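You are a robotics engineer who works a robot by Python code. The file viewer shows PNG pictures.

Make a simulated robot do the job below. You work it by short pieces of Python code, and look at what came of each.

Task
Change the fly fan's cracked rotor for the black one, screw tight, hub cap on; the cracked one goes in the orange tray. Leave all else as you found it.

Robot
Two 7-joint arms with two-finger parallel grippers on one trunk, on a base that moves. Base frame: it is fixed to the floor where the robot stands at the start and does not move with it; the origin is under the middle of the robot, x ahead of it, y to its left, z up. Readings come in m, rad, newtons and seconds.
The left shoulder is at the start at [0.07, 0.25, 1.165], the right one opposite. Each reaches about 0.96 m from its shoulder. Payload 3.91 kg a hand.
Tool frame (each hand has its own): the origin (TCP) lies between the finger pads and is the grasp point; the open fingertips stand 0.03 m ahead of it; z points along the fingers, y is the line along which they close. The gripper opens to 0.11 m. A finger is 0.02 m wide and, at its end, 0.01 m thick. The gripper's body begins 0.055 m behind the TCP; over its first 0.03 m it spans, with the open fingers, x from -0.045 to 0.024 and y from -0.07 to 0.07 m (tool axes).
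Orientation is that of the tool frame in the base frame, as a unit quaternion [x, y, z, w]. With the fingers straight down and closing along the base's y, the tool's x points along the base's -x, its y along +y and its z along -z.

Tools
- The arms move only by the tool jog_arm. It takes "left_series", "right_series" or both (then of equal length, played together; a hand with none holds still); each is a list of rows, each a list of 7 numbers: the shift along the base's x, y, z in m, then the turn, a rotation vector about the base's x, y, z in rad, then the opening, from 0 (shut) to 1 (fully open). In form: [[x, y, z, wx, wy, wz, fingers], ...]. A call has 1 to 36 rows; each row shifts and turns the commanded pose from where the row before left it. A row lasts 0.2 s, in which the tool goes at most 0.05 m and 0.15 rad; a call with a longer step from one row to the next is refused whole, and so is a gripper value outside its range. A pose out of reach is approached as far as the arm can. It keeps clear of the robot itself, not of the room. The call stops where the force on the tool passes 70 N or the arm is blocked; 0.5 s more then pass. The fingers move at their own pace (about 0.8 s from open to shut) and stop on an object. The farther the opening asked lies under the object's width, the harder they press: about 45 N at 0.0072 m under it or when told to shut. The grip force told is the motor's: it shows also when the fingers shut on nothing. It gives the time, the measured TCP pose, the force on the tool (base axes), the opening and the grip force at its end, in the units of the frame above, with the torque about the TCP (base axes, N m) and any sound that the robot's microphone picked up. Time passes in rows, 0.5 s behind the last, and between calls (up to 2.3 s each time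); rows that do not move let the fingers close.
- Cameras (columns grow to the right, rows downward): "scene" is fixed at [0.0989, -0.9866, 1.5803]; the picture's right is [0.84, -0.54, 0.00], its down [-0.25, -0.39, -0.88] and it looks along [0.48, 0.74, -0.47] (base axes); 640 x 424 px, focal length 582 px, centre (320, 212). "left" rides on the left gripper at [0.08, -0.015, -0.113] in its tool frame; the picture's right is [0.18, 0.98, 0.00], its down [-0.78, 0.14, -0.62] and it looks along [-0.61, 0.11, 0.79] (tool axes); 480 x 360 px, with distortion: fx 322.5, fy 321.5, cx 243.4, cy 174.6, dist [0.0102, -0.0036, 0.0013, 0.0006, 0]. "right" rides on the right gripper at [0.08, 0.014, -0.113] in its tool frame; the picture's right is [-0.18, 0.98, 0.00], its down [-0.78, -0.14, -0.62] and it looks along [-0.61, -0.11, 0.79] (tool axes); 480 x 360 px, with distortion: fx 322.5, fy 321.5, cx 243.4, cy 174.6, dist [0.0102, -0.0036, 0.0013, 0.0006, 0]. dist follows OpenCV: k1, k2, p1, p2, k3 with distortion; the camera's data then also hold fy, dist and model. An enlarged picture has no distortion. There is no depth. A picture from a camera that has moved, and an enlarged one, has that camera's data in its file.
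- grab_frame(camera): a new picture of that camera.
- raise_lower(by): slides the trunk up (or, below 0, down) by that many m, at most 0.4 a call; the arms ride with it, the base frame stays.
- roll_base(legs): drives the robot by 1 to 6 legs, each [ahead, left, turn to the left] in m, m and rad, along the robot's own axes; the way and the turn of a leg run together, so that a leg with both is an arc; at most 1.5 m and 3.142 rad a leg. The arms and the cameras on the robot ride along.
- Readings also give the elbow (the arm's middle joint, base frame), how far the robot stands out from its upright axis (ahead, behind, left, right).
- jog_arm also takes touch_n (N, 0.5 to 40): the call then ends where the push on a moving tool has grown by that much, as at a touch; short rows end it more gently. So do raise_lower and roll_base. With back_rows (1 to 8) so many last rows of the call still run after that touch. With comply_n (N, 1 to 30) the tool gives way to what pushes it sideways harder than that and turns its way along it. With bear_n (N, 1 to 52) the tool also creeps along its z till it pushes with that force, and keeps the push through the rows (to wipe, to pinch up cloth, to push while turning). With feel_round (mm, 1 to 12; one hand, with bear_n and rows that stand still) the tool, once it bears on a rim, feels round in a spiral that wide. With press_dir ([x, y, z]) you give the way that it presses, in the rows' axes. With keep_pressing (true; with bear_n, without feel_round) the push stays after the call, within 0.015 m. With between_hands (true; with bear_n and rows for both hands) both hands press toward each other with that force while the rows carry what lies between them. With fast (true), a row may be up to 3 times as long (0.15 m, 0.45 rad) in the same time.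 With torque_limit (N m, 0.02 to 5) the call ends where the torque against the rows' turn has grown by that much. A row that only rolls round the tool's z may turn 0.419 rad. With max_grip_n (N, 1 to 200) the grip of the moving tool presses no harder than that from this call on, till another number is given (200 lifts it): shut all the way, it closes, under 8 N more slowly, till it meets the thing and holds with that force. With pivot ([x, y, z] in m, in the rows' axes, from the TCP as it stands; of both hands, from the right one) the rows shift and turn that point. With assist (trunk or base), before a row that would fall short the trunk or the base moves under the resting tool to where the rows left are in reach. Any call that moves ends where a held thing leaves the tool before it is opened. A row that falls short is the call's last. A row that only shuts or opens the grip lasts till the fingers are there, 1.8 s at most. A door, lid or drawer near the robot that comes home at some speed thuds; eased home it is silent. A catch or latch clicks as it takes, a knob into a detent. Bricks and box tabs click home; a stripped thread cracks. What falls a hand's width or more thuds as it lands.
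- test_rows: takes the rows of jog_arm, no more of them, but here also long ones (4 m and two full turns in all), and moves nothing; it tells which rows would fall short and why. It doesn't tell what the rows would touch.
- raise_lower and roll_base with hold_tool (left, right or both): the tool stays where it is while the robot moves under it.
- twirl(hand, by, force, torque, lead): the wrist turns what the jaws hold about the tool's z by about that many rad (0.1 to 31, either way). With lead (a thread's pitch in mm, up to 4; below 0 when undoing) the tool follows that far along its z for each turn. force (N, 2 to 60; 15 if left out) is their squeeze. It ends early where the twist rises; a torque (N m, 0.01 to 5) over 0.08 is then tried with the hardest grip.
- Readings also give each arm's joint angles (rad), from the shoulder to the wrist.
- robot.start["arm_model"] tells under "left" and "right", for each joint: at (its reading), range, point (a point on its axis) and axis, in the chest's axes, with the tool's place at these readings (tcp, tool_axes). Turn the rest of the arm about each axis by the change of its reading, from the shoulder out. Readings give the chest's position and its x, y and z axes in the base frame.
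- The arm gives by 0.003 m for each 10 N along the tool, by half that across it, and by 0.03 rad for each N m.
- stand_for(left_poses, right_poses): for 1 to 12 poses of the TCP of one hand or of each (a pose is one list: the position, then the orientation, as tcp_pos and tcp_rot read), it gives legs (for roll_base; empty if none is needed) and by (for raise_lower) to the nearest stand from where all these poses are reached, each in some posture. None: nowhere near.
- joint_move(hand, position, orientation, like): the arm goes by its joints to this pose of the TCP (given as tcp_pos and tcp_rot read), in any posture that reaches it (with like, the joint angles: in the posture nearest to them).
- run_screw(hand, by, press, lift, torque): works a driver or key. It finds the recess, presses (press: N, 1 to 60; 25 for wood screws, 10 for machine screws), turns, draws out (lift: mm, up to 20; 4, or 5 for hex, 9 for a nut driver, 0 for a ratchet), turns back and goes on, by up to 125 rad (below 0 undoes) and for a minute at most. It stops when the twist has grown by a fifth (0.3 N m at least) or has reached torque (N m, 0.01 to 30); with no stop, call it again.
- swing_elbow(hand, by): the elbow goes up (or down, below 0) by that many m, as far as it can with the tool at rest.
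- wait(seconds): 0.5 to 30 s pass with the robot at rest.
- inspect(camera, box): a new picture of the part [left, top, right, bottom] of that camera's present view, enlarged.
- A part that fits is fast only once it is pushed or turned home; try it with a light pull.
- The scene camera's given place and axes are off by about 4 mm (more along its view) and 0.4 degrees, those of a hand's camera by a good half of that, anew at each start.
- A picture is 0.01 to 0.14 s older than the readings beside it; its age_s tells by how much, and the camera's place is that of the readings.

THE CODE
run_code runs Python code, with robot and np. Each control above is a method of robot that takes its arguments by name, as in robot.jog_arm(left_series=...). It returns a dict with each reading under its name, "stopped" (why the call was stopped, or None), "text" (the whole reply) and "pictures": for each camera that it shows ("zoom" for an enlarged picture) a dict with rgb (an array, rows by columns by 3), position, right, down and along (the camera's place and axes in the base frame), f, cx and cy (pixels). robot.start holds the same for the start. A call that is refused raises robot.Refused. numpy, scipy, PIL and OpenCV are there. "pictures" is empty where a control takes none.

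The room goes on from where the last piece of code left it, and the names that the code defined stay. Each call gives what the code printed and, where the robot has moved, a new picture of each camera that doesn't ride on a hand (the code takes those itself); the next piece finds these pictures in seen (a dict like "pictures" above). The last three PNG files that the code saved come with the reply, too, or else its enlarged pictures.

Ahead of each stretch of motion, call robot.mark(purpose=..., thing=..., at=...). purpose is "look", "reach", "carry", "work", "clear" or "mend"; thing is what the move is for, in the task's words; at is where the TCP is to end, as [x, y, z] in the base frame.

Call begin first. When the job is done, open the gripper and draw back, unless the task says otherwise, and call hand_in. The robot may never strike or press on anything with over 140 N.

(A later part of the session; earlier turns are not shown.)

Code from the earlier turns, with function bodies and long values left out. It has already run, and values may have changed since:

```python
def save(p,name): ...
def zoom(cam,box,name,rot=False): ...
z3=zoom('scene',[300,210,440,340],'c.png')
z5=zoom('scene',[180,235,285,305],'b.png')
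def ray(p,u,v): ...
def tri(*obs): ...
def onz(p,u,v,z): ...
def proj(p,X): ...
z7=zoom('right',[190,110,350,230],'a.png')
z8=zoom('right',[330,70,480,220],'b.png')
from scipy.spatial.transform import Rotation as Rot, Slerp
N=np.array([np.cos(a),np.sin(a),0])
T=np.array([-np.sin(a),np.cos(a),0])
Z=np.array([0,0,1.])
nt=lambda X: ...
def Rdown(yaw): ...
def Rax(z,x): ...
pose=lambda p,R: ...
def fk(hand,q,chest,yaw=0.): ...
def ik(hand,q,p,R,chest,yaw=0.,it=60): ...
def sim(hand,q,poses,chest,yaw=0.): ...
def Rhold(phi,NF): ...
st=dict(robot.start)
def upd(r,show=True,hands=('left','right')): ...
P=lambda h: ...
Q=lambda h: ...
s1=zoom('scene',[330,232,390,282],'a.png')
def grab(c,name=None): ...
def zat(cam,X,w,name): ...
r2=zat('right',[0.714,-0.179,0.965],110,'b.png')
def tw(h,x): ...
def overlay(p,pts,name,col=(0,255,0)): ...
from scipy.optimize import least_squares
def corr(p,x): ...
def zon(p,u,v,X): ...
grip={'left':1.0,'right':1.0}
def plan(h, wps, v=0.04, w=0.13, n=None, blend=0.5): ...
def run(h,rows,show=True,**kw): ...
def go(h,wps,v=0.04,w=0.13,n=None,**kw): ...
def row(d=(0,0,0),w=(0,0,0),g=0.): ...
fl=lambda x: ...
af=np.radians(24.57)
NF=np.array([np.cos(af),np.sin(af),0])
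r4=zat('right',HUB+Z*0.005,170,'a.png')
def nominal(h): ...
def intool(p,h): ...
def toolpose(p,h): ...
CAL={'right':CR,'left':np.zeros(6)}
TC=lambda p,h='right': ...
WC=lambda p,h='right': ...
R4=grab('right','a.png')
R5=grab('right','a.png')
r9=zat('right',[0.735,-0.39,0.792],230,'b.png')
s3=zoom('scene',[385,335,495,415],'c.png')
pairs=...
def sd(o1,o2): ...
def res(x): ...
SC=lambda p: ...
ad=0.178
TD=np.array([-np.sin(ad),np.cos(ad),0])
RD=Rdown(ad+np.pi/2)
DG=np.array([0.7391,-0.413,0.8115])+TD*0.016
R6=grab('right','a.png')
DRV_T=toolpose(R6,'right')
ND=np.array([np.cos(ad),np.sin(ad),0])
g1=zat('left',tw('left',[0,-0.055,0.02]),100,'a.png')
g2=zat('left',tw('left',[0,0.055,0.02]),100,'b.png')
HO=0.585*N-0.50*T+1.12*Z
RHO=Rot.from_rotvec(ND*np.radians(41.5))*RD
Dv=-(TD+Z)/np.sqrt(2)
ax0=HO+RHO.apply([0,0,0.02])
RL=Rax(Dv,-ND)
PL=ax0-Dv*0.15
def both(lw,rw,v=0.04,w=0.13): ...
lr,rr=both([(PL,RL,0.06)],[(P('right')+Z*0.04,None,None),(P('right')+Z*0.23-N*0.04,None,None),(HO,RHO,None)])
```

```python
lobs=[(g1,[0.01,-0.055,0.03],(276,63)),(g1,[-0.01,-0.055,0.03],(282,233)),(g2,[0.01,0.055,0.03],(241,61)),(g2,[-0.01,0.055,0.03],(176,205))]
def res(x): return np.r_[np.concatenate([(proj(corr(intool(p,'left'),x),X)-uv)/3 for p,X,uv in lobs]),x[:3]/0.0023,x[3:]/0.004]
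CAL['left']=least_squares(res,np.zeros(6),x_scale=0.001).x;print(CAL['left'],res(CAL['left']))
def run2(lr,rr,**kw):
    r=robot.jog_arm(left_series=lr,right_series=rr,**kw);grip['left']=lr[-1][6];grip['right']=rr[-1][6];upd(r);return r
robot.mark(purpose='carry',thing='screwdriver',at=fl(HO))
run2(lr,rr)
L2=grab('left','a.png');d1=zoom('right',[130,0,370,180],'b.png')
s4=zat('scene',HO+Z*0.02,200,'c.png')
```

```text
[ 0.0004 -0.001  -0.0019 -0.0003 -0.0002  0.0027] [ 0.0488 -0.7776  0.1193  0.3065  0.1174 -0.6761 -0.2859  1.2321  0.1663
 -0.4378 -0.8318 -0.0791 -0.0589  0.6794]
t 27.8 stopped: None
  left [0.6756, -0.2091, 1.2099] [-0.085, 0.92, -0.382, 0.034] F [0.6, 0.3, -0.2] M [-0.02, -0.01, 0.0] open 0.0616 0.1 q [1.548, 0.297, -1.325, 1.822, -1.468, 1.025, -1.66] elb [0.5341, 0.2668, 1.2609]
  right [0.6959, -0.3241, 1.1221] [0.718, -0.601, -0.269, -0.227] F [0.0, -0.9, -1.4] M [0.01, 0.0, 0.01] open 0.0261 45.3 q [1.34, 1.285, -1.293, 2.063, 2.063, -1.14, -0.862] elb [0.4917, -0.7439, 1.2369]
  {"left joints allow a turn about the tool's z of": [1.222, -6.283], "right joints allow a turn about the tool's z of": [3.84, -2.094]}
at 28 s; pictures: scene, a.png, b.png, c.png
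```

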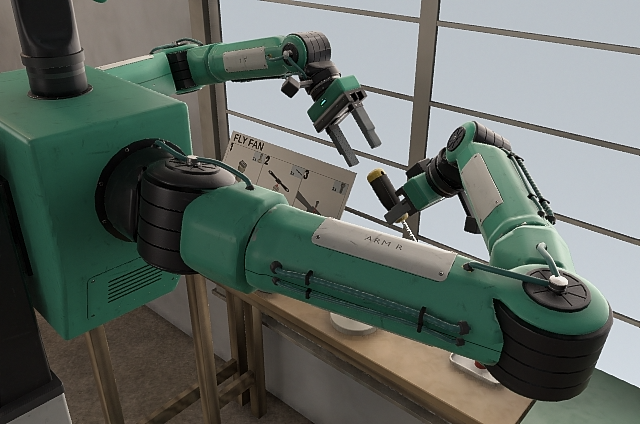

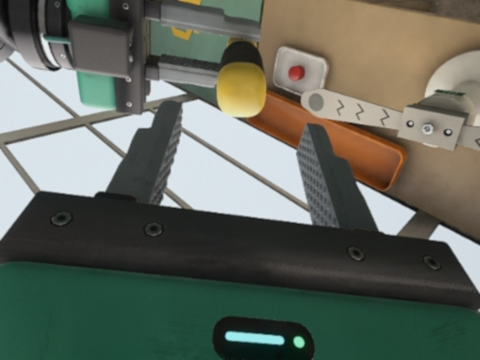

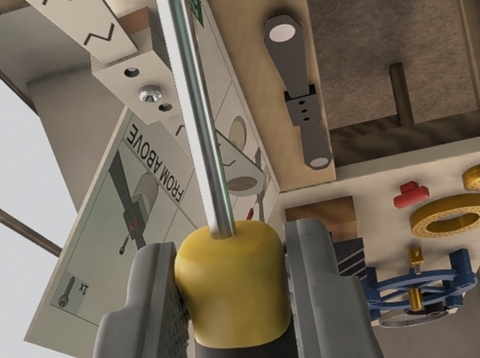

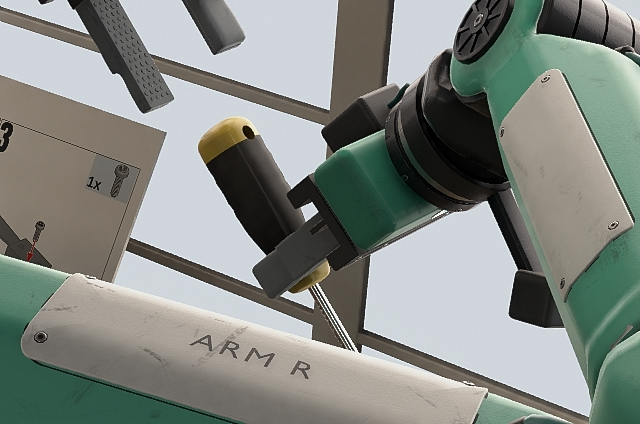

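```python
l1=zoom('left',[160,0,320,125],'a.png')
tR,RR=toolpose(d1,'right');tL,RLm=toolpose(l1,'left')
c_t=onz(TC(d1),224,234,0.8113-0.7905);s_t=onz(TC(d1),172,1,0.8113-0.7875);print(c_t,s_t)
cw=tR+RR.apply(c_t);dw=RR.apply((s_t-c_t)/np.linalg.norm(s_t-c_t))
print('in left',RLm.inv().apply(cw-tL),RLm.inv().apply(dw))
pts=[cw+dw*s for s in(-0.107,-0.09,-0.06,-0.028,0,0.05,0.101)]
overlay(WC(l1,'left'),pts,'a.png');overlay(SC(s4),pts+[tL+RLm.apply([x,y,0.03]) for x in(.01,-.01) for y in(.0305,-.0305)],'b.png')
```

```text
[ 0.0143 -0.      0.0208] [ 0.0627 -0.0011  0.0238]
in left [-0.0018 -0.0001  0.1615] [-0.02   -0.0012  0.9998]
at 28 s; pictures: a.png, b.png
```

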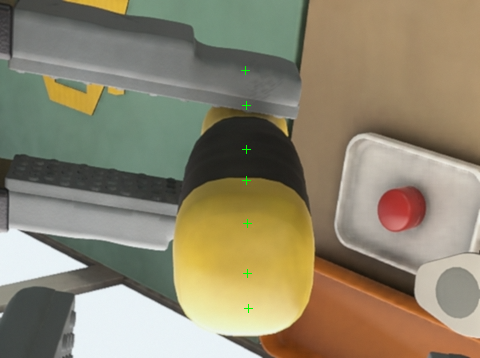

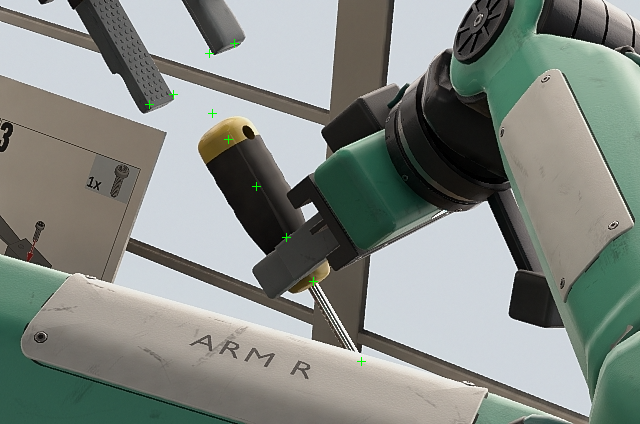

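```python
dw=RLm.apply([-0.015,-0.001,1]);dw/=np.linalg.norm(dw)
cw=tL+RLm.apply([-0.0018,-0.0004,0.1615])
tgt=cw-dw*0.066+(P('left')-tL);RL2=Rax(dw,RLm.apply([1,0,0]))
robot.mark(purpose='reach',thing='screwdriver',at=fl(tgt))
go('left',[(tgt,RL2,0.048)],v=0.03)
l2=zoom('left',[100,0,400,225],'a.png');s5=zat('scene',HO+Z*0.04,130,'b.png')
overlay(TC(l2,'left'),[[0,0,z] for z in(-0.036,0,0.03,0.066,0.12,0.167)],'a.png')
tL,RLm=toolpose(l2,'left');print(RLm.inv().apply(cw-tL),RLm.inv().apply(dw))
```

```text
t 29.5 stopped: None
  left [0.6879, -0.2722, 1.1418] [-0.087, 0.919, -0.383, 0.042] F [0.4, -1.2, -0.1] M [0.01, 0.06, 0.01] open 0.0487 0.0 q [1.473, 0.154, -1.426, 1.731, -1.634, 0.923, -1.611] elb [0.554, 0.2162, 1.2261]
  {"left joints allow a turn about the tool's z of": [1.222, -4.887]}
[ 0.0011 -0.0026  0.0657] [0.002  0.0015 1.    ]
at 29 s; pictures: scene, b.png, a.png
```

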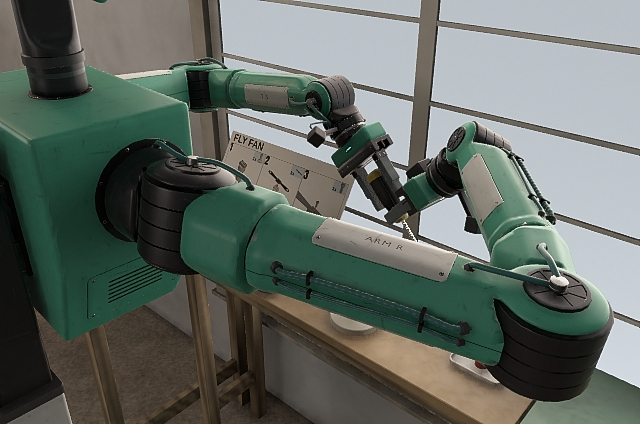

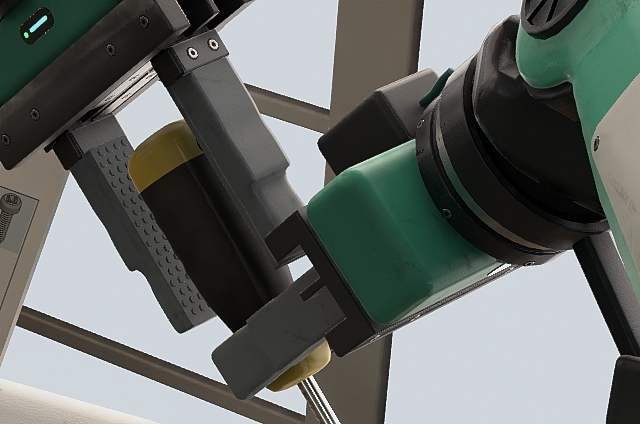

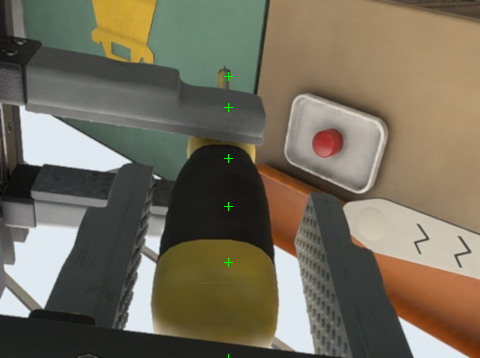

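```python
l3=zoom('left',[180,20,300,110],'a.png')
d2=zoom('right',[190,0,310,130],'b.png')
tR,RR=toolpose(d2,'right')
fp=[RLm.inv().apply(tR+RR.apply([x,0.0131,z])-tL) for x,z in[(-.01,.03),(-.01,-0.01)]]
print(fp,[proj(TC(l3,'left'),X) for X in fp])
overlay(TC(l3,'left'),fp+[[0,0,0.167]],'a.png')
overlay(TC(d2),[[0.0143+s,0,0.0208+s*0.058] for s in(0,0.015,0.03,0.046)],'b.png')
overlay(SC(s5),[tL+RLm.apply([x,y,0.03]) for x in(.01,-.01) for y in(.024,)]+[tL+RLm.apply([0,-0.003,z]) for z in(-0.036,-0.02,0,0.03,0.066,0.085)],'c.png')
```

```text
[array([0.0137, 0.0082, 0.0419]), array([ 0.0136, -0.0317,  0.0395])] [array([331.0604, 309.855 ]), array([ 20.0578, 265.8168])]
at 29 s; pictures: a.png, b.png, c.png
```

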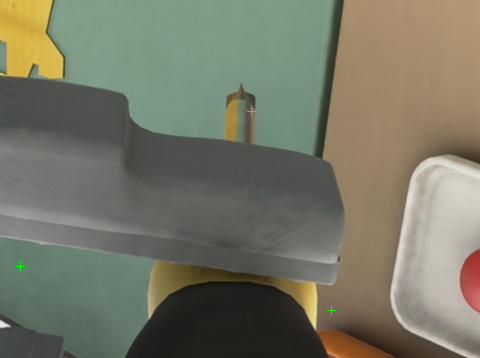

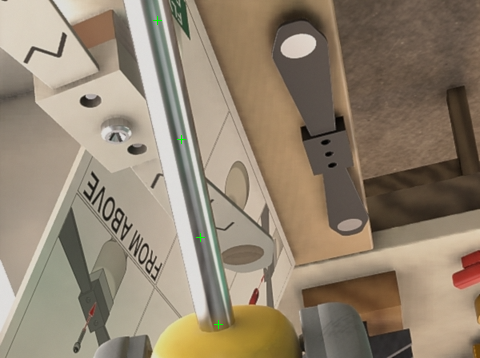

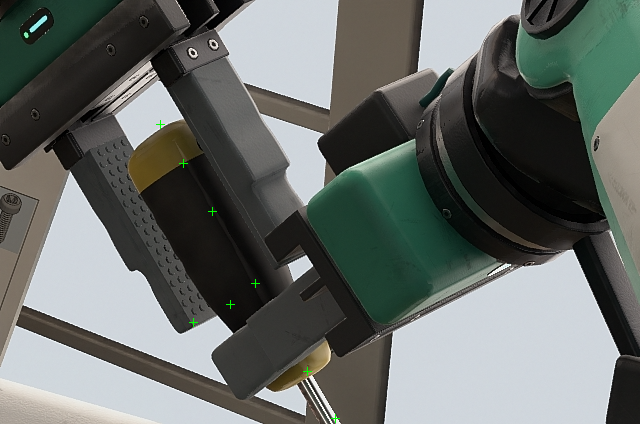

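```python
d=RLm.apply([0.0033,-0.003,0.001]);w=RLm.apply([-0.006,0.009,0])
run('left',[row(d,w,g=0.038/0.11)])
l3=zoom('left',[180,20,300,110],'a.png');l2=zoom('left',[100,0,400,225],'b.png')
overlay(TC(l3,'left'),[[0,0,0.167],[0.0131,0.011,0.0415]],'a.png')
overlay(TC(l2,'left'),[[0,0,z] for z in(-0.02,0,0.03,0.066,0.12,0.167)]+[[x,y*st['left_opening']/2,0.03] for x in(.01,-.01) for y in(1,-1)],'b.png')
```

```text
t 30.2 stopped: None
  left [0.6852, -0.2759, 1.1445] [-0.084, 0.921, -0.38, 0.038] F [1.0, -0.3, -0.1] M [0.0, -0.03, -0.04] open 0.0387 0.0 q [1.478, 0.145, -1.424, 1.724, -1.618, 0.934, -1.616] elb [0.5557, 0.2085, 1.2309]
  {"left joints allow a turn about the tool's z of": [1.222, -4.887]}
at 30 s; pictures: scene, a.png, b.png
```

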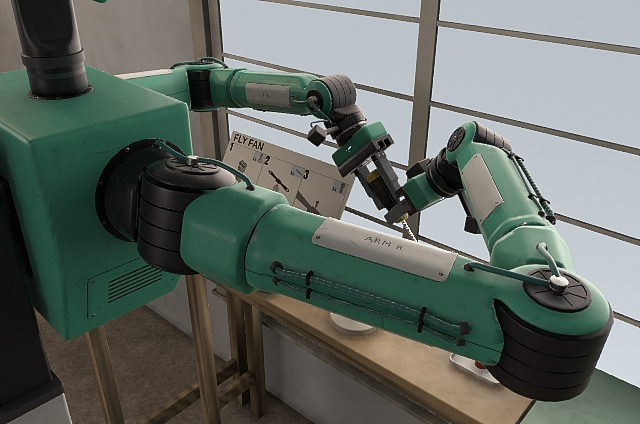

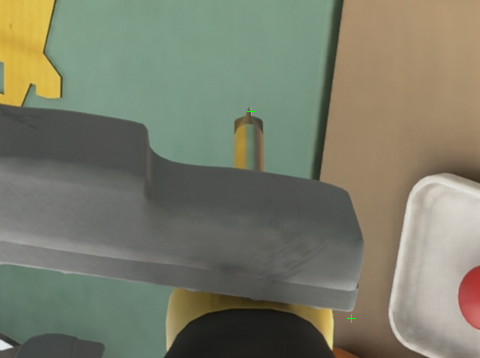

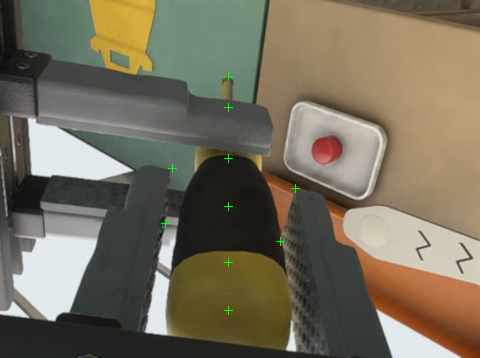

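```python
run('left',[row(g=0)])
HO_L=toolpose(grab('left'),'left');HO_R=toolpose(grab('right'),'right')
robot.mark(purpose='clear',thing='screwdriver',at=fl(tw('right',[0,0,-0.055])))
run('right',[row(g=0.05/0.11)],show=False)
go('right',[(tw('right',[0,0,-0.055]),None,0.065)])
l4=zoom('left',[180,20,300,110],'a.png')
overlay(TC(l4,'left'),[[0,0,0.167],[0,0,0.12],[0,0,0.066]],'a.png')
HUB=np.array([0.7101,-0.1787,0.9612])
phi=np.radians(38);RH=Rhold(phi,NF);zh=RH.apply([0,0,1])
PH=np.r_[HUB[:2],0.935]-zh*0.024
RS=Rdown(ad)
lr,rr=both([(HUB+Z*(0.167+0.035),RS,None)],[(0.53*N-0.45*T+1.08*Z,Slerp([0,1],Rot.concatenate([Q('right'),RH]))(0.6),0.078),(PH-zh*0.06,RH,0.078)])
def trace(h,rows):
    p=P(h);R=Q(h);out=[]
    for r_ in rows:
        p=p+r_[:3];R=Rot.from_rotvec(r_[3:6])*R;out.append((p,R))
    return out
for (pl,Rl),(pr,Rr) in zip(trace('left',lr),trace('right',rr)):
    A=np.array([pl+Rl.apply([0,0,z]) for z in np.linspace(-0.05,0.167,25)])
    B=np.array([pr+Rr.apply(x) for x in [[0,.045,.03],[0,-.045,.03],[0,.045,0],[0,-.045,0],[-.045,0,-.055],[-.02,.07,-.055],[-.02,-.07,-.055]]])
    print(round(np.linalg.norm(A[:,None]-B[None],axis=2).min(),3),nt(A[-1]),nt(B[0]),nt(B[1]))
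print(robot.test_rows(left_series=lr+[row()]*2,right_series=rr+[row(zh*0.03,g=.7)]*2)['text'])
```

```text
t 30.8 stopped: None
  left [0.6864, -0.2767, 1.1434] [-0.084, 0.92, -0.38, 0.037] F [-0.4, -0.1, -0.4] M [0.0, -0.02, 0.02] open 0.029 44.7 q [1.478, 0.143, -1.422, 1.721, -1.614, 0.934, -1.62] elb [0.5571, 0.2091, 1.2265]
  {'left_mean force': [-0.24, -0.21, 0.04], 'right_mean force': [-0.04, -0.11, -0.76], "left joints allow a turn about the tool's z of": [1.222, -4.887]}
t 32.5 stopped: None
  right [0.7014, -0.3608, 1.1631] [0.716, -0.601, -0.272, -0.227] F [0.6, 0.2, -1.0] M [0.01, -0.01, 0.02] open 0.0653 0.1 q [1.382, 1.346, -1.23, 2.021, 2.154, -1.257, -0.902] elb [0.4715, -0.7548, 1.2467]
  {"right joints allow a turn about the tool's z of": [3.84, -2.094]}
0.06 [ 0.5796 -0.5616  1.0224] [ 0.5351 -0.5048  1.1363] [ 0.6242 -0.517   1.1365]
0.052 [ 0.5834 -0.5492  1.0179] [ 0.5322 -0.4915  1.1269] [ 0.6199 -0.5115  1.1278]
0.044 [ 0.5885 -0.5322  1.0125] [ 0.5289 -0.4742  1.1145] [ 0.6137 -0.5044  1.1161]
0.038 [ 0.5937 -0.5148  1.0077] [ 0.5261 -0.4574  1.1022] [ 0.6067 -0.4973  1.1043]
0.036 [ 0.5989 -0.4969  1.0036] [ 0.5237 -0.4411  1.09  ] [ 0.5991 -0.4902  1.0925]
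0.04 [ 0.6041 -0.4786  1.0002] [ 0.5217 -0.4255  1.0779] [ 0.5908 -0.4831  1.0806]
0.049 [ 0.6094 -0.46    0.9975] [ 0.5201 -0.4105  1.066 ] [ 0.5819 -0.4758  1.0687]
0.055 [ 0.6146 -0.4412  0.9957] [ 0.5249 -0.3944  1.0508] [ 0.5786 -0.4666  1.0534]
0.053 [ 0.62   -0.4221  0.9946] [ 0.5402 -0.3762  1.0306] [ 0.5851 -0.4542  1.0328]
0.054 [ 0.6253 -0.4028  0.9942] [ 0.5555 -0.3587  1.0104] [ 0.5909 -0.4414  1.0121]
0.057 [ 0.6306 -0.3834  0.9947] [ 0.5707 -0.3419  0.9903] [ 0.5962 -0.4282  0.9913]
0.063 [ 0.6346 -0.3688  0.9956] [ 0.5821 -0.3298  0.9753] [ 0.5999 -0.418   0.9756]
0.068 [ 0.6365 -0.362   0.9962] [ 0.5874 -0.3242  0.9682] [ 0.6016 -0.4131  0.9682]
right hand would fall short: row 8, 9 (row 8: joint 4 at its end (1 is at the shoulder); short by 0.016 m and 0.087 rad; another posture of the arm reaches the last pose; with assist the robot looks for a place from which the rows are in reach)
at 32 s; pictures: scene, a.png
```

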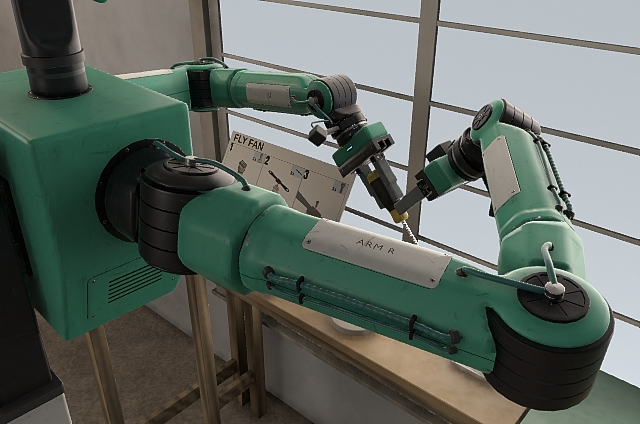

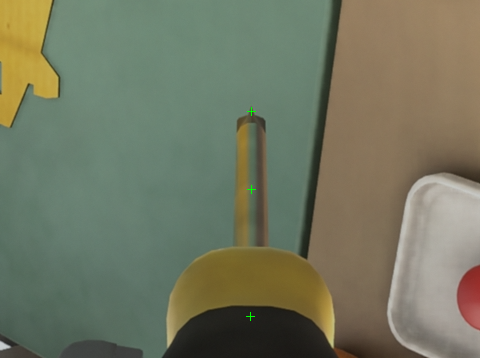

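```python
lr=plan('left',[(HUB+Z*(0.167+0.035),RS,None)])
rr=[row(g=grip['right'])]*2+plan('right',[(PH-zh*0.06,RH,0.078)])
lr=lr+[row()]*(len(rr)-len(lr))
def clearance(lr,rr):
    out=[]
    for (pl,Rl),(pr,Rr) in zip(trace('left',lr),trace('right',rr)):
        A=np.array([pl+Rl.apply([0,0,z]) for z in np.linspace(-0.05,0.167,25)])
        B=np.array([pr+Rr.apply(x) for x in [[0,.045,.03],[0,-.045,.03],[0,.045,0],[0,-.045,0],[-.045,0,-.055],[-.02,.07,-.055],[-.02,-.07,-.055]]])
        out.append(round(np.linalg.norm(A[:,None]-B[None],axis=2).min(),3))
    return np.array(out)
cl=clearance(lr,rr);print(cl)
t=robot.test_rows(left_series=lr+[row()]*2,right_series=rr+[row(zh*0.03,g=.7)]*2)['text'];print(t)
if t.startswith('every') and cl.min()>0.04:
    robot.mark(purpose='carry',thing='screwdriver',at=fl(HUB+Z*0.202))
    run2(lr,rr)
    R7=grab('right','a.png');l5=zat('left',HUB,100,'b.png');r10=zat('right',HUB-Z*0.005,200,'c.png')
```

```text
[0.065 0.072 0.08  0.086 0.093 0.103 0.104 0.097 0.085 0.074 0.066 0.061
 0.061 0.065 0.068]
every row is in reach
t 35.8 stopped: None
  left [0.7103, -0.1785, 1.1672] [-0.09, 0.996, -0.002, 0.0] F [0.7, -0.3, -1.4] M [0.04, 0.02, 0.02] open 0.029 45.3 q [1.775, 0.03, -1.576, 1.473, -1.368, 1.587, -1.733] elb [0.5627, 0.1668, 1.3485]
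  right [0.653, -0.2071, 0.9871] [-0.192, 0.879, 0.093, 0.426] F [0.0, 0.5, 0.5] M [-0.01, 0.02, 0.0] open 0.0772 0.0 q [0.846, 0.85, -1.401, 2.424, 0.094, -1.41, 1.325] elb [0.5507, -0.6357, 1.0834]
  {"left joints allow a turn about the tool's z of": [1.222, -5.236], "right joints allow a turn about the tool's z of": [3.142, -5.236]}
at 36 s; pictures: scene, a.png, b.png, c.png
```

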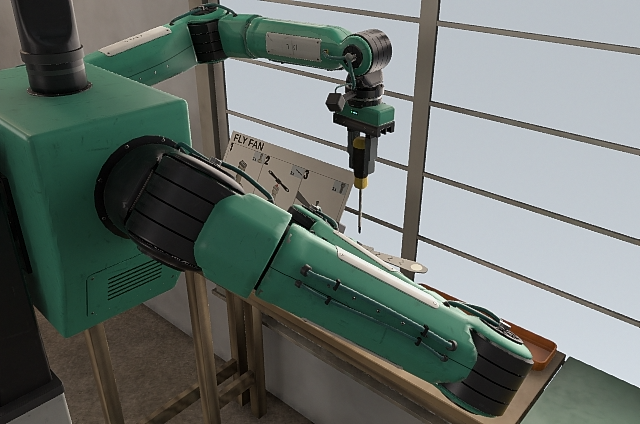

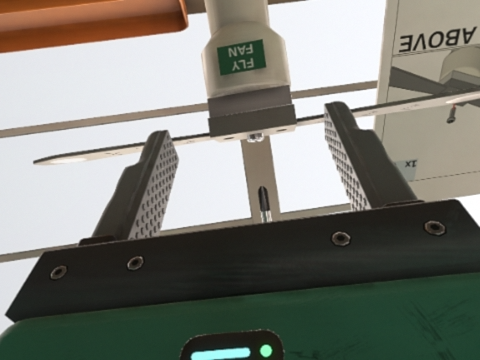

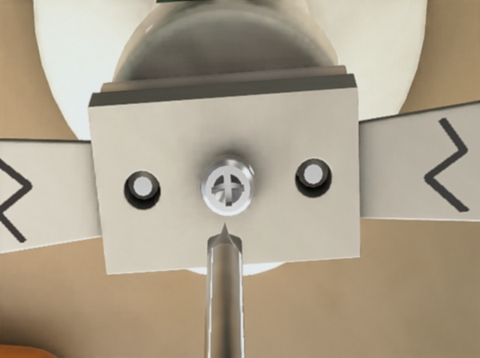

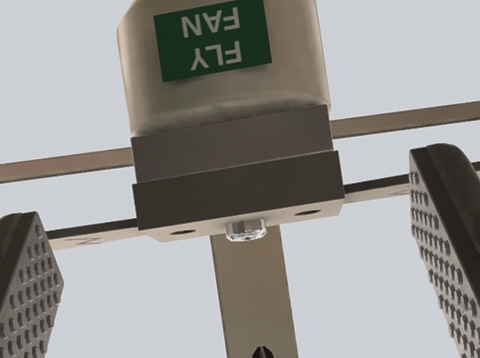

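```python
HL,HW,HH,PS=0.02575,0.0155,0.012,0.01715
MP=dict(FR=(-HW,-HL,0),FL=(-HW,HL,0),BR=(HW,-HL,0),BL=(HW,HL,0),fr=(-HW,-HL,-HH),fl=(-HW,HL,-HH),br=(HW,-HL,-HH),hR=(0,-PS,0),hL=(0,PS,0),hC=(0,0,0))
def fithub(p,obs,x0=None,z=None,M=MP):
    x0=np.r_[HUB,af] if x0 is None else np.array(x0,float)
    def res(x):
        R=Rot.from_euler('z',x[3]);e=np.concatenate([proj(p,x[:3]+R.apply(M[k]))-uv for k,uv in obs.items()])
        return e if z is None else np.r_[e,(x[2]-z)*1e5]
    o=least_squares(res,x0,x_scale=0.001);print('hub',o.x,'rms',np.sqrt(np.mean(o.fun**2)).round(2));return o.x
hr=fithub(WC(r10),dict(FR=(138,231),FL=(345,198),fr=(132,183),fl=(338,150),BR=(161,241),BL=(339,215),hR=(183,232),hL=(307,212)))
hl=fithub(WC(l5,'left'),dict(FR=(88,106),FL=(358,87),BR=(106,274),BL=(360,257),hR=(142,190),hL=(314,178)))
tL,RLm=toolpose(l5,'left');tR,RR=toolpose(r10,'right');print(tL,tR)
print('tip',tL+RLm.apply(onz(TC(l5,'left'),225,222,0.167)),onz(TC(l5,'left'),225,222,0.167),'from right',zon(WC(r10),262,345,hr),'head',zon(WC(r10),247,235,hr))
print('housing',zon(WC(r10),124,90,hr),zon(WC(r10),324,60,hr),zon(WC(r10),118,32,hr))
s6=zat('scene',HUB+Z*0.05,90,'a.png');overlay(SC(s6),[tL+RLm.apply([0,0,z]) for z in(0.066,0.167)]+[HUB],'a.png')
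```

```text
hub [ 0.7131 -0.1794  0.9637  0.4273] rms 0.69
hub [ 0.7101 -0.1808  0.9643  0.4223] rms 1.07
[ 0.709  -0.1807  1.1657] [ 0.6542 -0.208   0.987 ]
tip [ 0.7077 -0.182   0.9987] [ 0.0012 -0.0001  0.167 ] from right [ 0.7131 -0.1794  0.9968] head [ 0.7131 -0.1793  0.9672]
housing [ 0.7195 -0.2056  0.9248] [ 0.7004 -0.1561  0.9252] [ 0.7195 -0.2051  0.9092]
at 36 s; pictures: a.png
```

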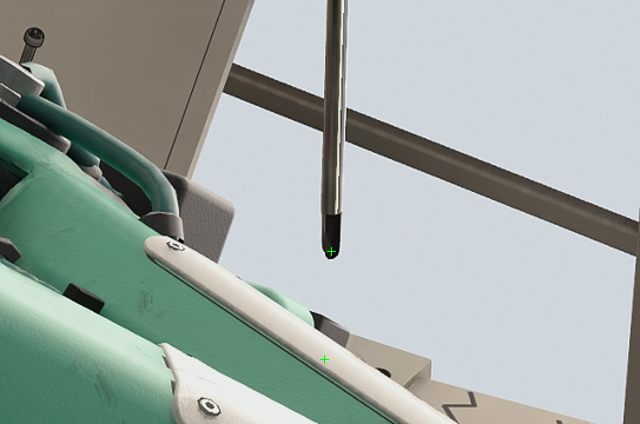

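```python
dR=np.array([0.712,-0.1799,0.9637-0.0262])-zh*0.024-tR;dL=NF*0.002-Z*0.021
prof=[0.15,0.3,0.3,0.17,0.08]
robot.mark(purpose='reach',thing='fly fan',at=fl(P('right')+dR))
run2([row(dL*k) for k in prof],[row(dR*k,g=g/0.11) for k,g in zip(prof,[.078,.076,.072,.068,.066])])
R8=grab('right','a.png');l6=zat('left',HUB-NF*0.005,130,'b.png');r11=zat('right',HUB-Z*0.01,220,'c.png')
```

```text
t 37.4 stopped: None
  left [0.7123, -0.1778, 1.1439] [-0.09, 0.996, -0.002, 0.0] F [0.3, -0.5, -1.9] M [0.01, 0.02, 0.0] open 0.029 44.7 q [1.745, 0.033, -1.599, 1.48, -1.395, 1.56, -1.733] elb [0.5606, 0.1642, 1.3357]
  right [0.6909, -0.1869, 0.9519] [-0.191, 0.879, 0.094, 0.426] F [-0.2, 0.3, 0.4] M [0.03, 0.0, 0.01] open 0.0654 0.1 q [0.848, 0.798, -1.415, 2.265, 0.086, -1.302, 1.319] elb [0.561, -0.6197, 1.0764]
  {"left joints allow a turn about the tool's z of": [1.222, -5.236], "right joints allow a turn about the tool's z of": [3.142, -5.236]}
at 37 s; pictures: scene, a.png, b.png, c.png
```

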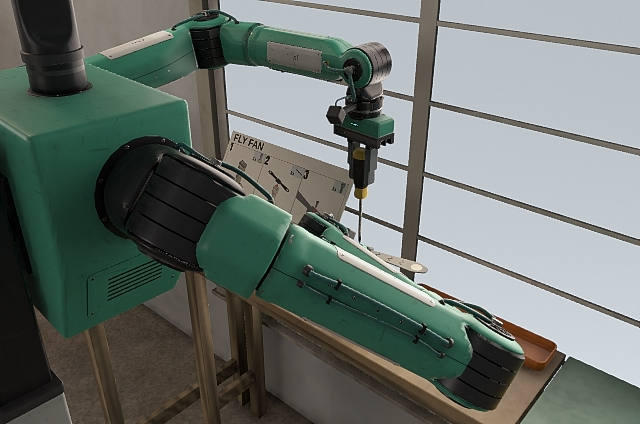

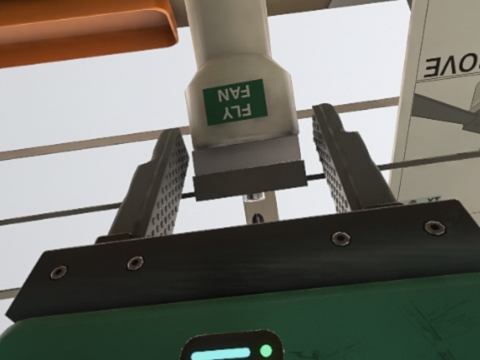

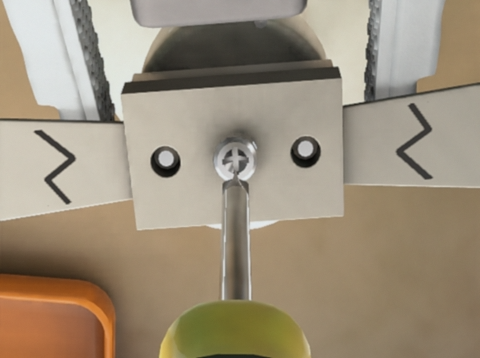

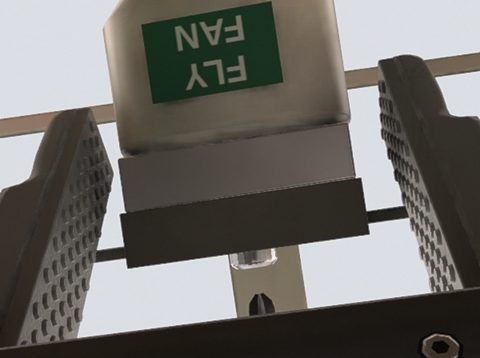

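```python
hr=fithub(WC(r11),dict(FR=(127.5,268.5),FL=(369.5,234.5),fr=(120,213.5),fl=(361.5,177)))
tR,RR=toolpose(r11,'right');print(tR,'hub in tool',RR.inv().apply(hr[:3]-tR),'housing',RR.inv().apply(hr[:3]-Z*0.0262-tR))
print('tip',zon(WC(r11),259,293,hr)-hr[:3],'head',zon(WC(r11),254,268,hr)-hr[:3])
print([proj(TC(r11),[x,s*0.0654/2,0.03]) for s in(-1,1) for x in(0.01,-0.01)])
```

```text
hub [ 0.7121 -0.1788  0.9639  0.4221] rms 0.29
[ 0.6915 -0.1873  0.9527] hub in tool [-0.0226 -0.0009  0.0105] housing [-0.002  -0.0009  0.0268]
tip [-0.0001  0.0001  0.0105] head [ 0.0001 -0.0002  0.0046]
[array([ 91.1999, 106.1513]), array([115.2878, 175.9014]), array([376.3379,  59.7305]), array([380.7294, 135.9122])]
at 37 s; pictures: none, as the robot has not moved
```

```python
run('right',[row(RR.apply([-0.001,-0.0009,0.003]),g=0.06/0.11),row(g=0)])
r12=zoom('right',[170,120,330,240],'a.png',True);HOLD_T=toolpose(r12,'right')
robot.mark(purpose='work',thing='screw',at=fl(P('left')))
r=upd(robot.run_screw(hand='left',by=-25,press=10,lift=4));print(r['text'][-900:])
r13=zoom('right',[170,120,330,240],'b.png',True);l7=zat('left',HUB,100,'c.png')
```

```text
t 38.5 stopped: None
  right [0.6923, -0.1879, 0.9507] [-0.191, 0.878, 0.092, 0.428] F [-2.7, -1.8, -0.3] M [-0.02, -0.03, -0.04] open 0.0531 45.0 q [0.846, 0.796, -1.415, 2.262, 0.079, -1.302, 1.318] elb [0.5601, -0.6207, 1.0724]
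  {"right joints allow a turn about the tool's z of": [3.142, -5.236]}
t 99.2 stopped: None
  left [0.7096, -0.1772, 1.1428] [0.777, 0.629, 0.002, -0.002] F [-0.1, -0.7, -0.8] M [0.0, -0.03, -0.02] open 0.029 45.1 q [1.749, 0.028, -1.604, 1.48, -1.398, 1.564, 2.592] elb [0.566, 0.1645, 1.3374]
  right [0.6926, -0.1858, 0.9512] [-0.191, 0.878, 0.092, 0.428] F [-0.5, -1.7, 2.4] M [-0.04, 0.03, -0.02] open 0.0531 44.6 q [0.845, 0.796, -1.415, 2.26, 0.079, -1.302, 1.318] elb [0.5601, -0.6207, 1.0724]
  {'turned': -18.658}
ft_tcp_pos: [0.7096, -0.1772, 1.1428]
left_tcp_rot: [0.777, 0.629, 0.002, -0.002]
left_contact_force: [-0.1, -0.7, -0.8]
left_moment: [0.0, -0.03, -0.02]
left_opening: 0.029
left_gripper_force: 45.1
left_joint angles: [1.749, 0.028, -1.604, 1.48, -1.398, 1.564, 2.592]
left_elbow: [0.566, 0.1645, 1.3374]
right_tcp_pos: [0.6926, -0.1858, 0.9512]
right_tcp_rot: [-0.191, 0.878, 0.092, 0.428]
right_contact_force: [-0.5, -1.7, 2.4]
right_moment: [-0.04, 0.03, -0.02]
right_opening: 0.0531
right_gripper_force: 44.6
right_joint angles: [0.845, 0.796, -1.415, 2.26, 0.079, -1.302, 1.318]
right_elbow: [0.5601, -0.6207, 1.0724]
trunk travel left (down, up): [-0.701, 0.239]
robot x, y, heading: [0.1611, -0.17, 0.217]
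stands out: [0.595, 0.29, 0.312, 0.597]
chest position: [0.1676, -0.1733, 1.265]
chest axes: [[0.9766, 0.2152, -0.0034], [-0.2152, 0.9766, 0.0014], [0.0036, -0.0006, 1.0]]
turned: -18.658
at 99 s; pictures: scene, a.png, b.png, c.png
```

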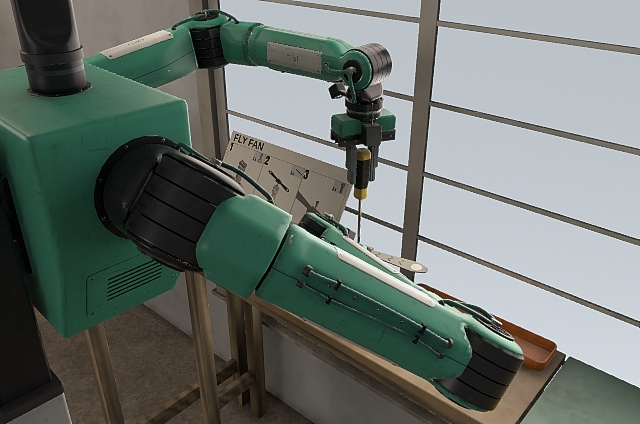

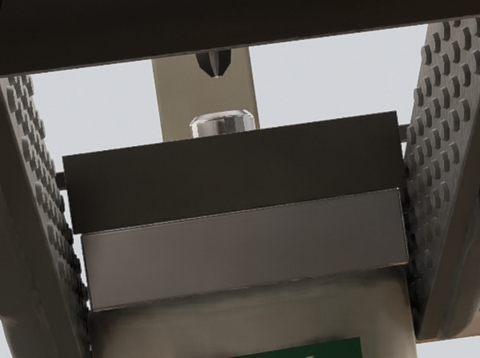

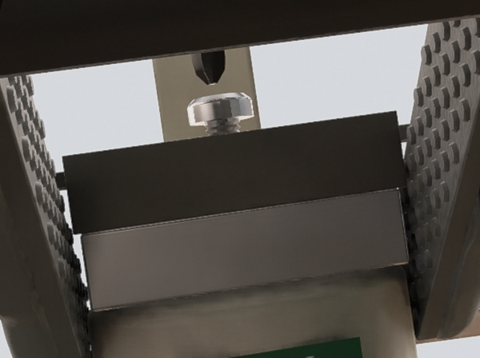

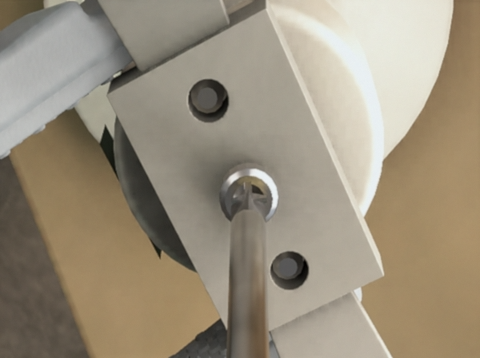

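```python
k0=zoom('right',[215,168,295,228],'a.png',True)
r=upd(robot.run_screw(hand='left',by=-18,press=10,lift=4));print(r['text'][-120:])
k1=zoom('right',[215,168,295,228],'b.png',True);l7=zat('left',HUB,100,'c.png')
```

```text
t 152.3 stopped: None
  left [0.7112, -0.1777, 1.1415] [-0.68, 0.734, -0.002, -0.003] F [-0.2, 0.8, -1.0] M [0.02, -0.03, 0.0] open 0.029 45.1 q [1.635, 0.03, -1.473, 1.48, -1.517, 1.667, -0.407] elb [0.5695, 0.1669, 1.2952]
  right [0.6928, -0.1857, 0.9511] [-0.192, 0.878, 0.094, 0.428] F [-0.8, -0.1, 2.8] M [-0.01, -0.06, -0.04] open 0.0531 45.0 q [0.845, 0.796, -1.415, 2.26, 0.077, -1.3, 1.318] elb [0.5601, -0.6207, 1.0724]
  {'turned': -17.977}
.1732, 1.265]
chest axes: [[0.9766, 0.2152, -0.0035], [-0.2152, 0.9766, 0.0013], [0.0037, -0.0005, 1.0]]
turned: -17.977
at 152 s; pictures: scene, a.png, b.png, c.png
```

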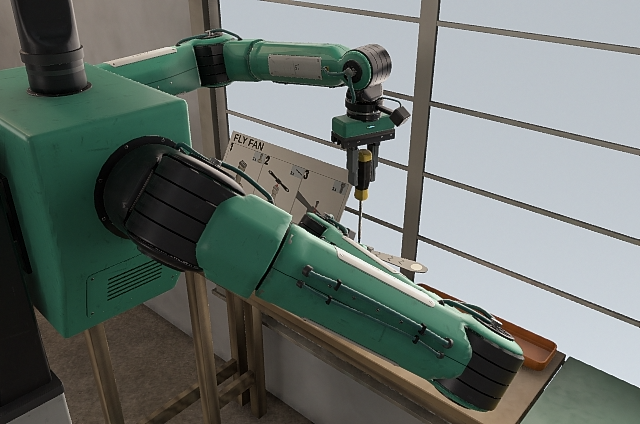

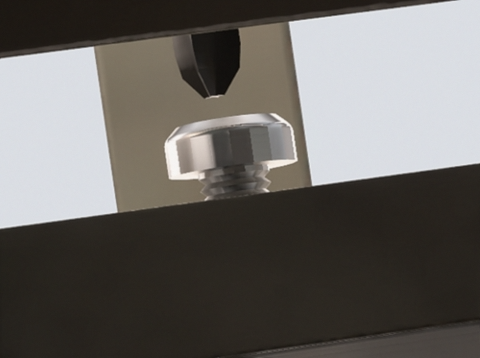

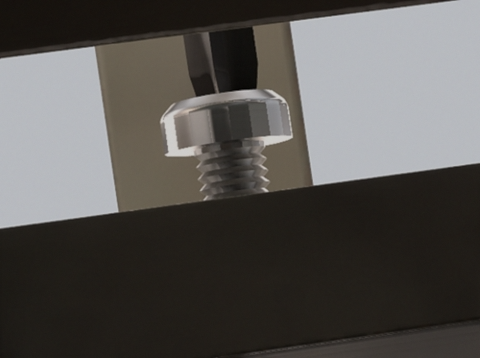

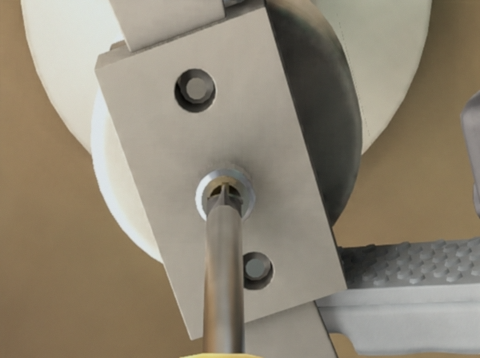

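```python
run('left',[row()]+[row(w=Z*0.3)]*10,bear_n=5,pivot=fl(Q('left').apply([0.0008,0,0.168])))
k2=zoom('right',[215,168,295,228],'b.png',True);l8=zat('left',HUB,80,'c.png')
```

```text
t 155.0 stopped: None
  left [0.7108, -0.1818, 1.139] [0.781, 0.624, 0.006, -0.009] F [0.2, 2.4, 4.4] M [0.38, -0.09, -0.01] open 0.029 45.2 q [1.691, 0.012, -1.546, 1.466, -1.463, 1.628, 2.587] elb [0.5658, 0.1604, 1.3153]
  {"left joints allow a turn about the tool's z of": [5.585, -0.349]}
at 155 s; pictures: scene, b.png, c.png
```

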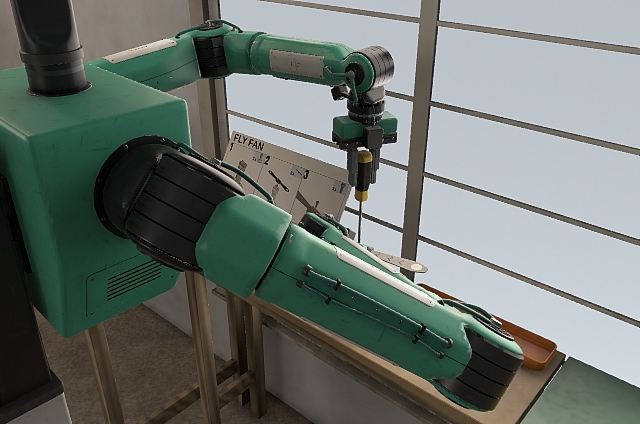

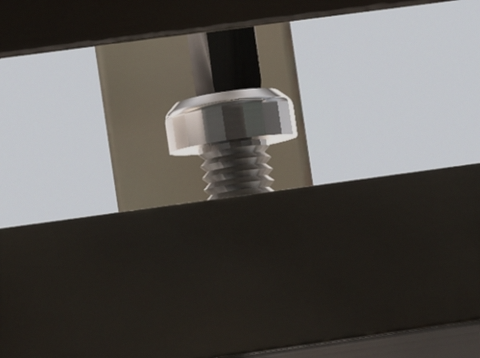

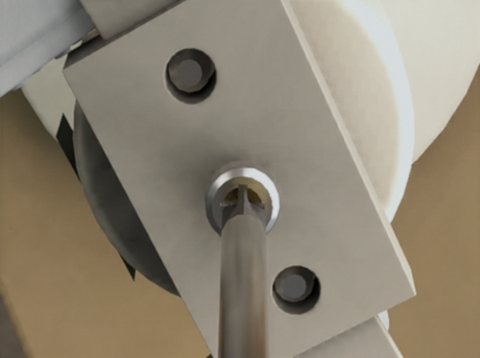

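```python
PARK=0.56*N+0.10*T+1.30*Z
RLP=Rdown(-1.79)
robot.mark(purpose='clear',thing='screwdriver',at=fl(PARK))
lr=[row(Z*0.006),row(Z*0.018),row(Z*0.03)]
sv=st['left_tcp_pos'];st['left_tcp_pos']=fl(P('left')+Z*0.054);lr+=plan('left',[(PARK,RLP,None)],v=0.045);st['left_tcp_pos']=sv
af=0.424;NF=np.array([np.cos(af),np.sin(af),0]);TF=np.cross(Z,NF);RG=Rdown(af+np.pi/2)
g0=grip['right'];grip['right']=0.07/0.11
rr=[row(g=0)]*3+[row(g=0.07/0.11)]*3+plan('right',[(P('right')-zh*0.045,None,None),(HUB-NF*0.055+Z*0.075,Slerp([0,1],Rot.concatenate([RH,RG]))(0.4),0.055),(HUB+Z*0.07,RG,0.03)])
grip['right']=g0
n=max(len(lr),len(rr));lr+=[row()]*(n-len(lr));rr+=[row(g=rr[-1][6])]*(n-len(rr))
cl=clearance(lr,rr);print(n,cl)
t=robot.test_rows(left_series=lr,right_series=rr)['text'];print(t)
if t.startswith('every'):
    run2(lr,rr)
    r14=zat('right',HUB,130,'a.png');L3=grab('left','b.png')
```

```text
23 [0.035 0.035 0.035 0.039 0.059 0.069 0.096 0.136 0.173 0.213 0.254 0.296
 0.34  0.384 0.417 0.435 0.438 0.438 0.435 0.432 0.429 0.427 0.426]
every row is in reach
t 160.8 stopped: None
  left [0.5112, 0.2462, 1.2967] [0.78, 0.626, -0.002, 0.005] F [0.5, 1.0, -0.4] M [-0.05, 0.01, 0.0] open 0.029 44.9 q [1.99, 1.169, -1.403, 2.07, -1.133, 1.951, 2.142] elb [0.254, 0.4743, 1.339]
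  right [0.7124, -0.1786, 1.032] [0.84, -0.542, 0.0, 0.0] F [0.6, -0.3, -0.2] M [-0.02, -0.01, -0.03] open 0.0301 0.0 q [1.457, 0.639, -1.546, 1.906, 1.468, -1.559, -0.511] elb [0.6561, -0.5455, 1.228]
  {"left joints allow a turn about the tool's z of": [5.061, -0.873], "right joints allow a turn about the tool's z of": [3.491, -2.443]}
at 161 s; pictures: scene, a.png, b.png
```

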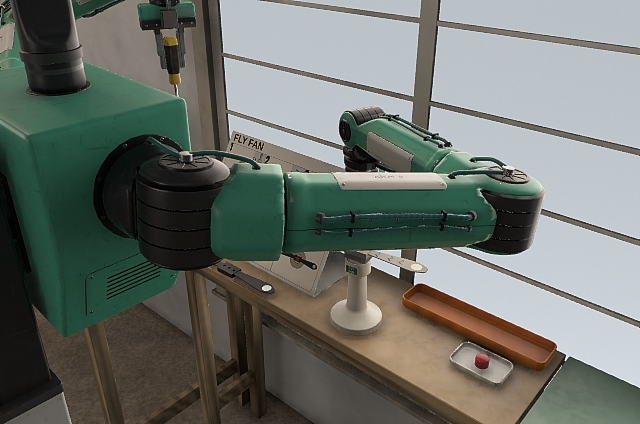

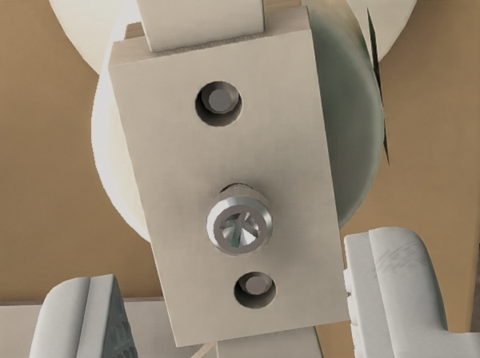

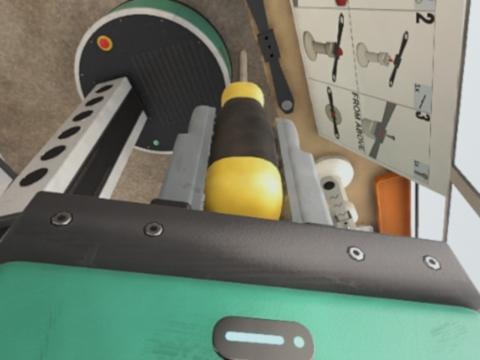

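```python
o14=dict(FR=(311.5,29),BR=(108,66.5),FL=(351,320),BL=(176.5,346.5),hR=(218.5,103.5),hL=(255,290))
h=fithub(WC(r14),o14)
tR,RR=toolpose(r14,'right');print(tR,RR.inv().apply(h[:3]-tR))
print('head',onz(WC(r14),240,229,h[2]+0.0094)-h[:3])
print([proj(TC(r14),[0.01,s*0.0301/2,0.03]) for s in(-1,1)])
d=h[:3]+Z*0.0325-tR
robot.mark(purpose='reach',thing='screw',at=fl(P('right')+d))
go('right',[(P('right')+d,None,0.021)],v=0.015)
r15=zat('right',HUB,160,'a.png')
```

```text
hub [ 0.7124 -0.1782  0.9621  0.4255] rms 1.17
[ 0.7124 -0.1789  1.0302] [-0.0006 -0.0002  0.0681]
head [-0.0003  0.0001  0.0094]
[array([118.3903, 271.4439]), array([339.237 , 235.4897])]
t 162.0 stopped: None
  right [0.7111, -0.1788, 0.9945] [0.84, -0.543, 0.004, 0.003] F [1.0, 0.0, -0.2] M [-0.02, 0.04, 0.01] open 0.0213 0.0 q [1.405, 0.63, -1.576, 1.89, 1.403, -1.52, -0.513] elb [0.6516, -0.5438, 1.207]
  {"right joints allow a turn about the tool's z of": [3.491, -2.443]}
at 162 s; pictures: scene, a.png
```

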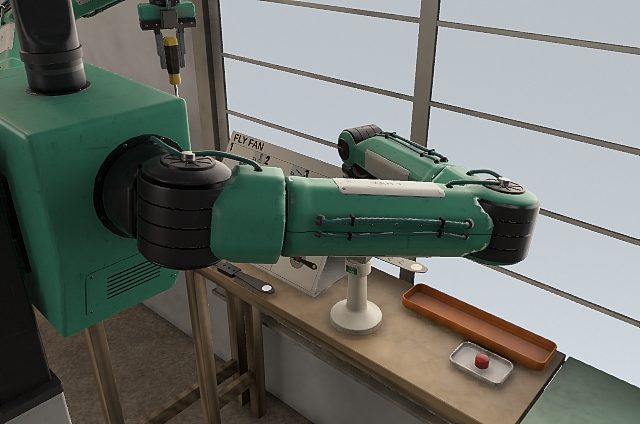

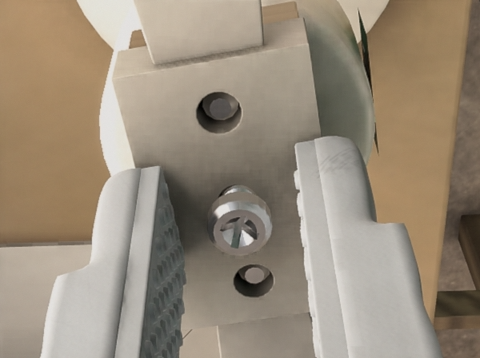

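```python
h=fithub(WC(r15),dict(FR=(308,43),BR=(113,79),hR=(219,112),hL=(254,281)));tR,RR=toolpose(r15,'right');print(RR.inv().apply(h[:3]-tR))
run('right',[row(g=0)],max_grip_n=25)
BOX=[170,60,330,180]
r16=zoom('right',BOX,'a.png');SCR_T=toolpose(r16,'right')
robot.mark(purpose='carry',thing='screw',at=[0.560,0.139,0.823])
r=run('right',[row(Z*0.003)]*4+[row(Z*0.005)]*3,touch_n=3)
r17=zoom('right',BOX,'b.png')
```

```text
hub [ 0.7121 -0.1781  0.9623  0.4278] rms 0.69
[-0.0008  0.      0.0325]
t 163.3 stopped: None
  right [0.7109, -0.1791, 0.9948] [0.84, -0.542, 0.004, 0.0] F [-0.2, -0.7, 0.9] M [-0.06, -0.02, 0.03] open 0.0093 26.7 q [1.403, 0.634, -1.574, 1.894, 1.401, -1.518, -0.511] elb [0.6536, -0.545, 1.2113]
  {'left_mean force': [-0.15, -0.16, -0.91], 'right_mean force': [-0.09, -0.14, -0.13], "right joints allow a turn about the tool's z of": [3.491, -2.443]}
t 165.3 stopped: None
  right [0.7108, -0.1791, 1.0229] [0.84, -0.542, 0.004, 0.0] F [-0.1, 0.6, 0.2] M [-0.02, 0.02, 0.01] open 0.0093 26.7 q [1.438, 0.639, -1.545, 1.909, 1.443, -1.557, -0.508] elb [0.6583, -0.5486, 1.2238]
  {"right joints allow a turn about the tool's z of": [3.491, -2.443]}
at 165 s; pictures: scene, a.png, b.png
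```

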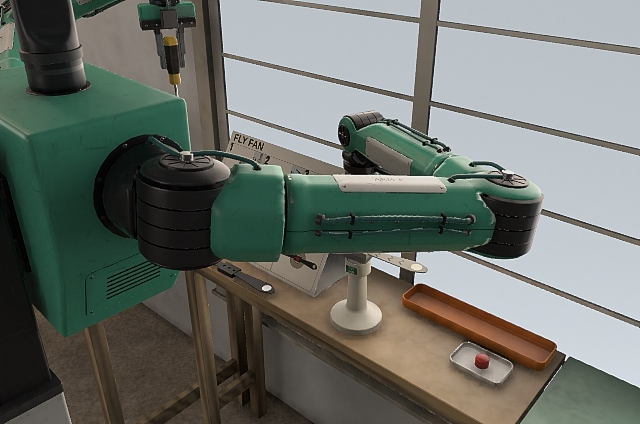

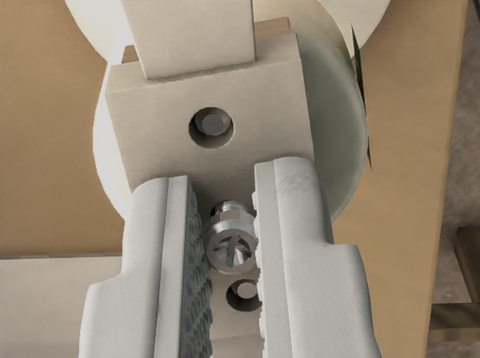

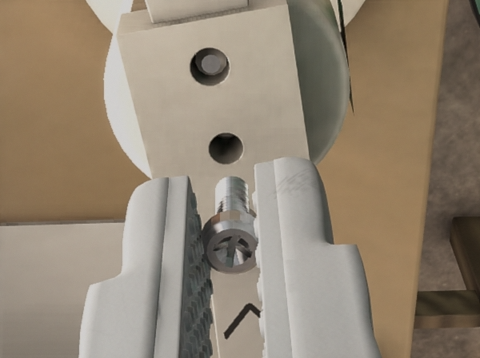

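```python
k3=zoom('right',[210,95,290,155],'a.png')
print(onz(TC(r17),226.5,148.5,0.0595),onz(TC(r17),232,190,0.0445),onz(TC(r17),232,251,0.0231))
print(tri((SC(z5),300,199),(WC(d2),328,153),(WC(L3,'left'),268,46)))
asp=0.304;SP=np.array([0.559,0.139,0.7905]);RSP=Rdown(asp+np.pi/2)
rows=plan('right',[(0.60*N-0.22*T+1.06*Z,None,None),(0.578*N-0.04*T+1.02*Z,RSP,None),(SP+Z*0.09,RSP,None)])
t=robot.test_rows(right_series=rows+[row(-Z*0.03)]*2)['text'];print(t)
if t.startswith('every'):
    run('right',rows)
    r18=zat('right',SP,130,'b.png')
```

```text
[-0.0012 -0.0009  0.0595] [-0.0022 -0.0001  0.0445] [-0.0018 -0.0002  0.0231]
(array([0.5577, 0.141 , 0.7895]), [0.00048756791182661454, 0.002519039428410893, 0.0023066483849979607])
every row is in reach
t 168.7 stopped: None
  right [0.5592, 0.139, 0.88] [0.807, -0.591, -0.003, -0.002] F [0.5, 0.4, 0.1] M [-0.02, -0.01, -0.01] open 0.0093 26.6 q [1.25, -0.204, -1.742, 1.328, 1.285, -1.391, -0.077] elb [0.6227, -0.2241, 1.141]
  {"right joints allow a turn about the tool's z of": [3.316, -2.793]}
at 169 s; pictures: scene, a.png, b.png
```

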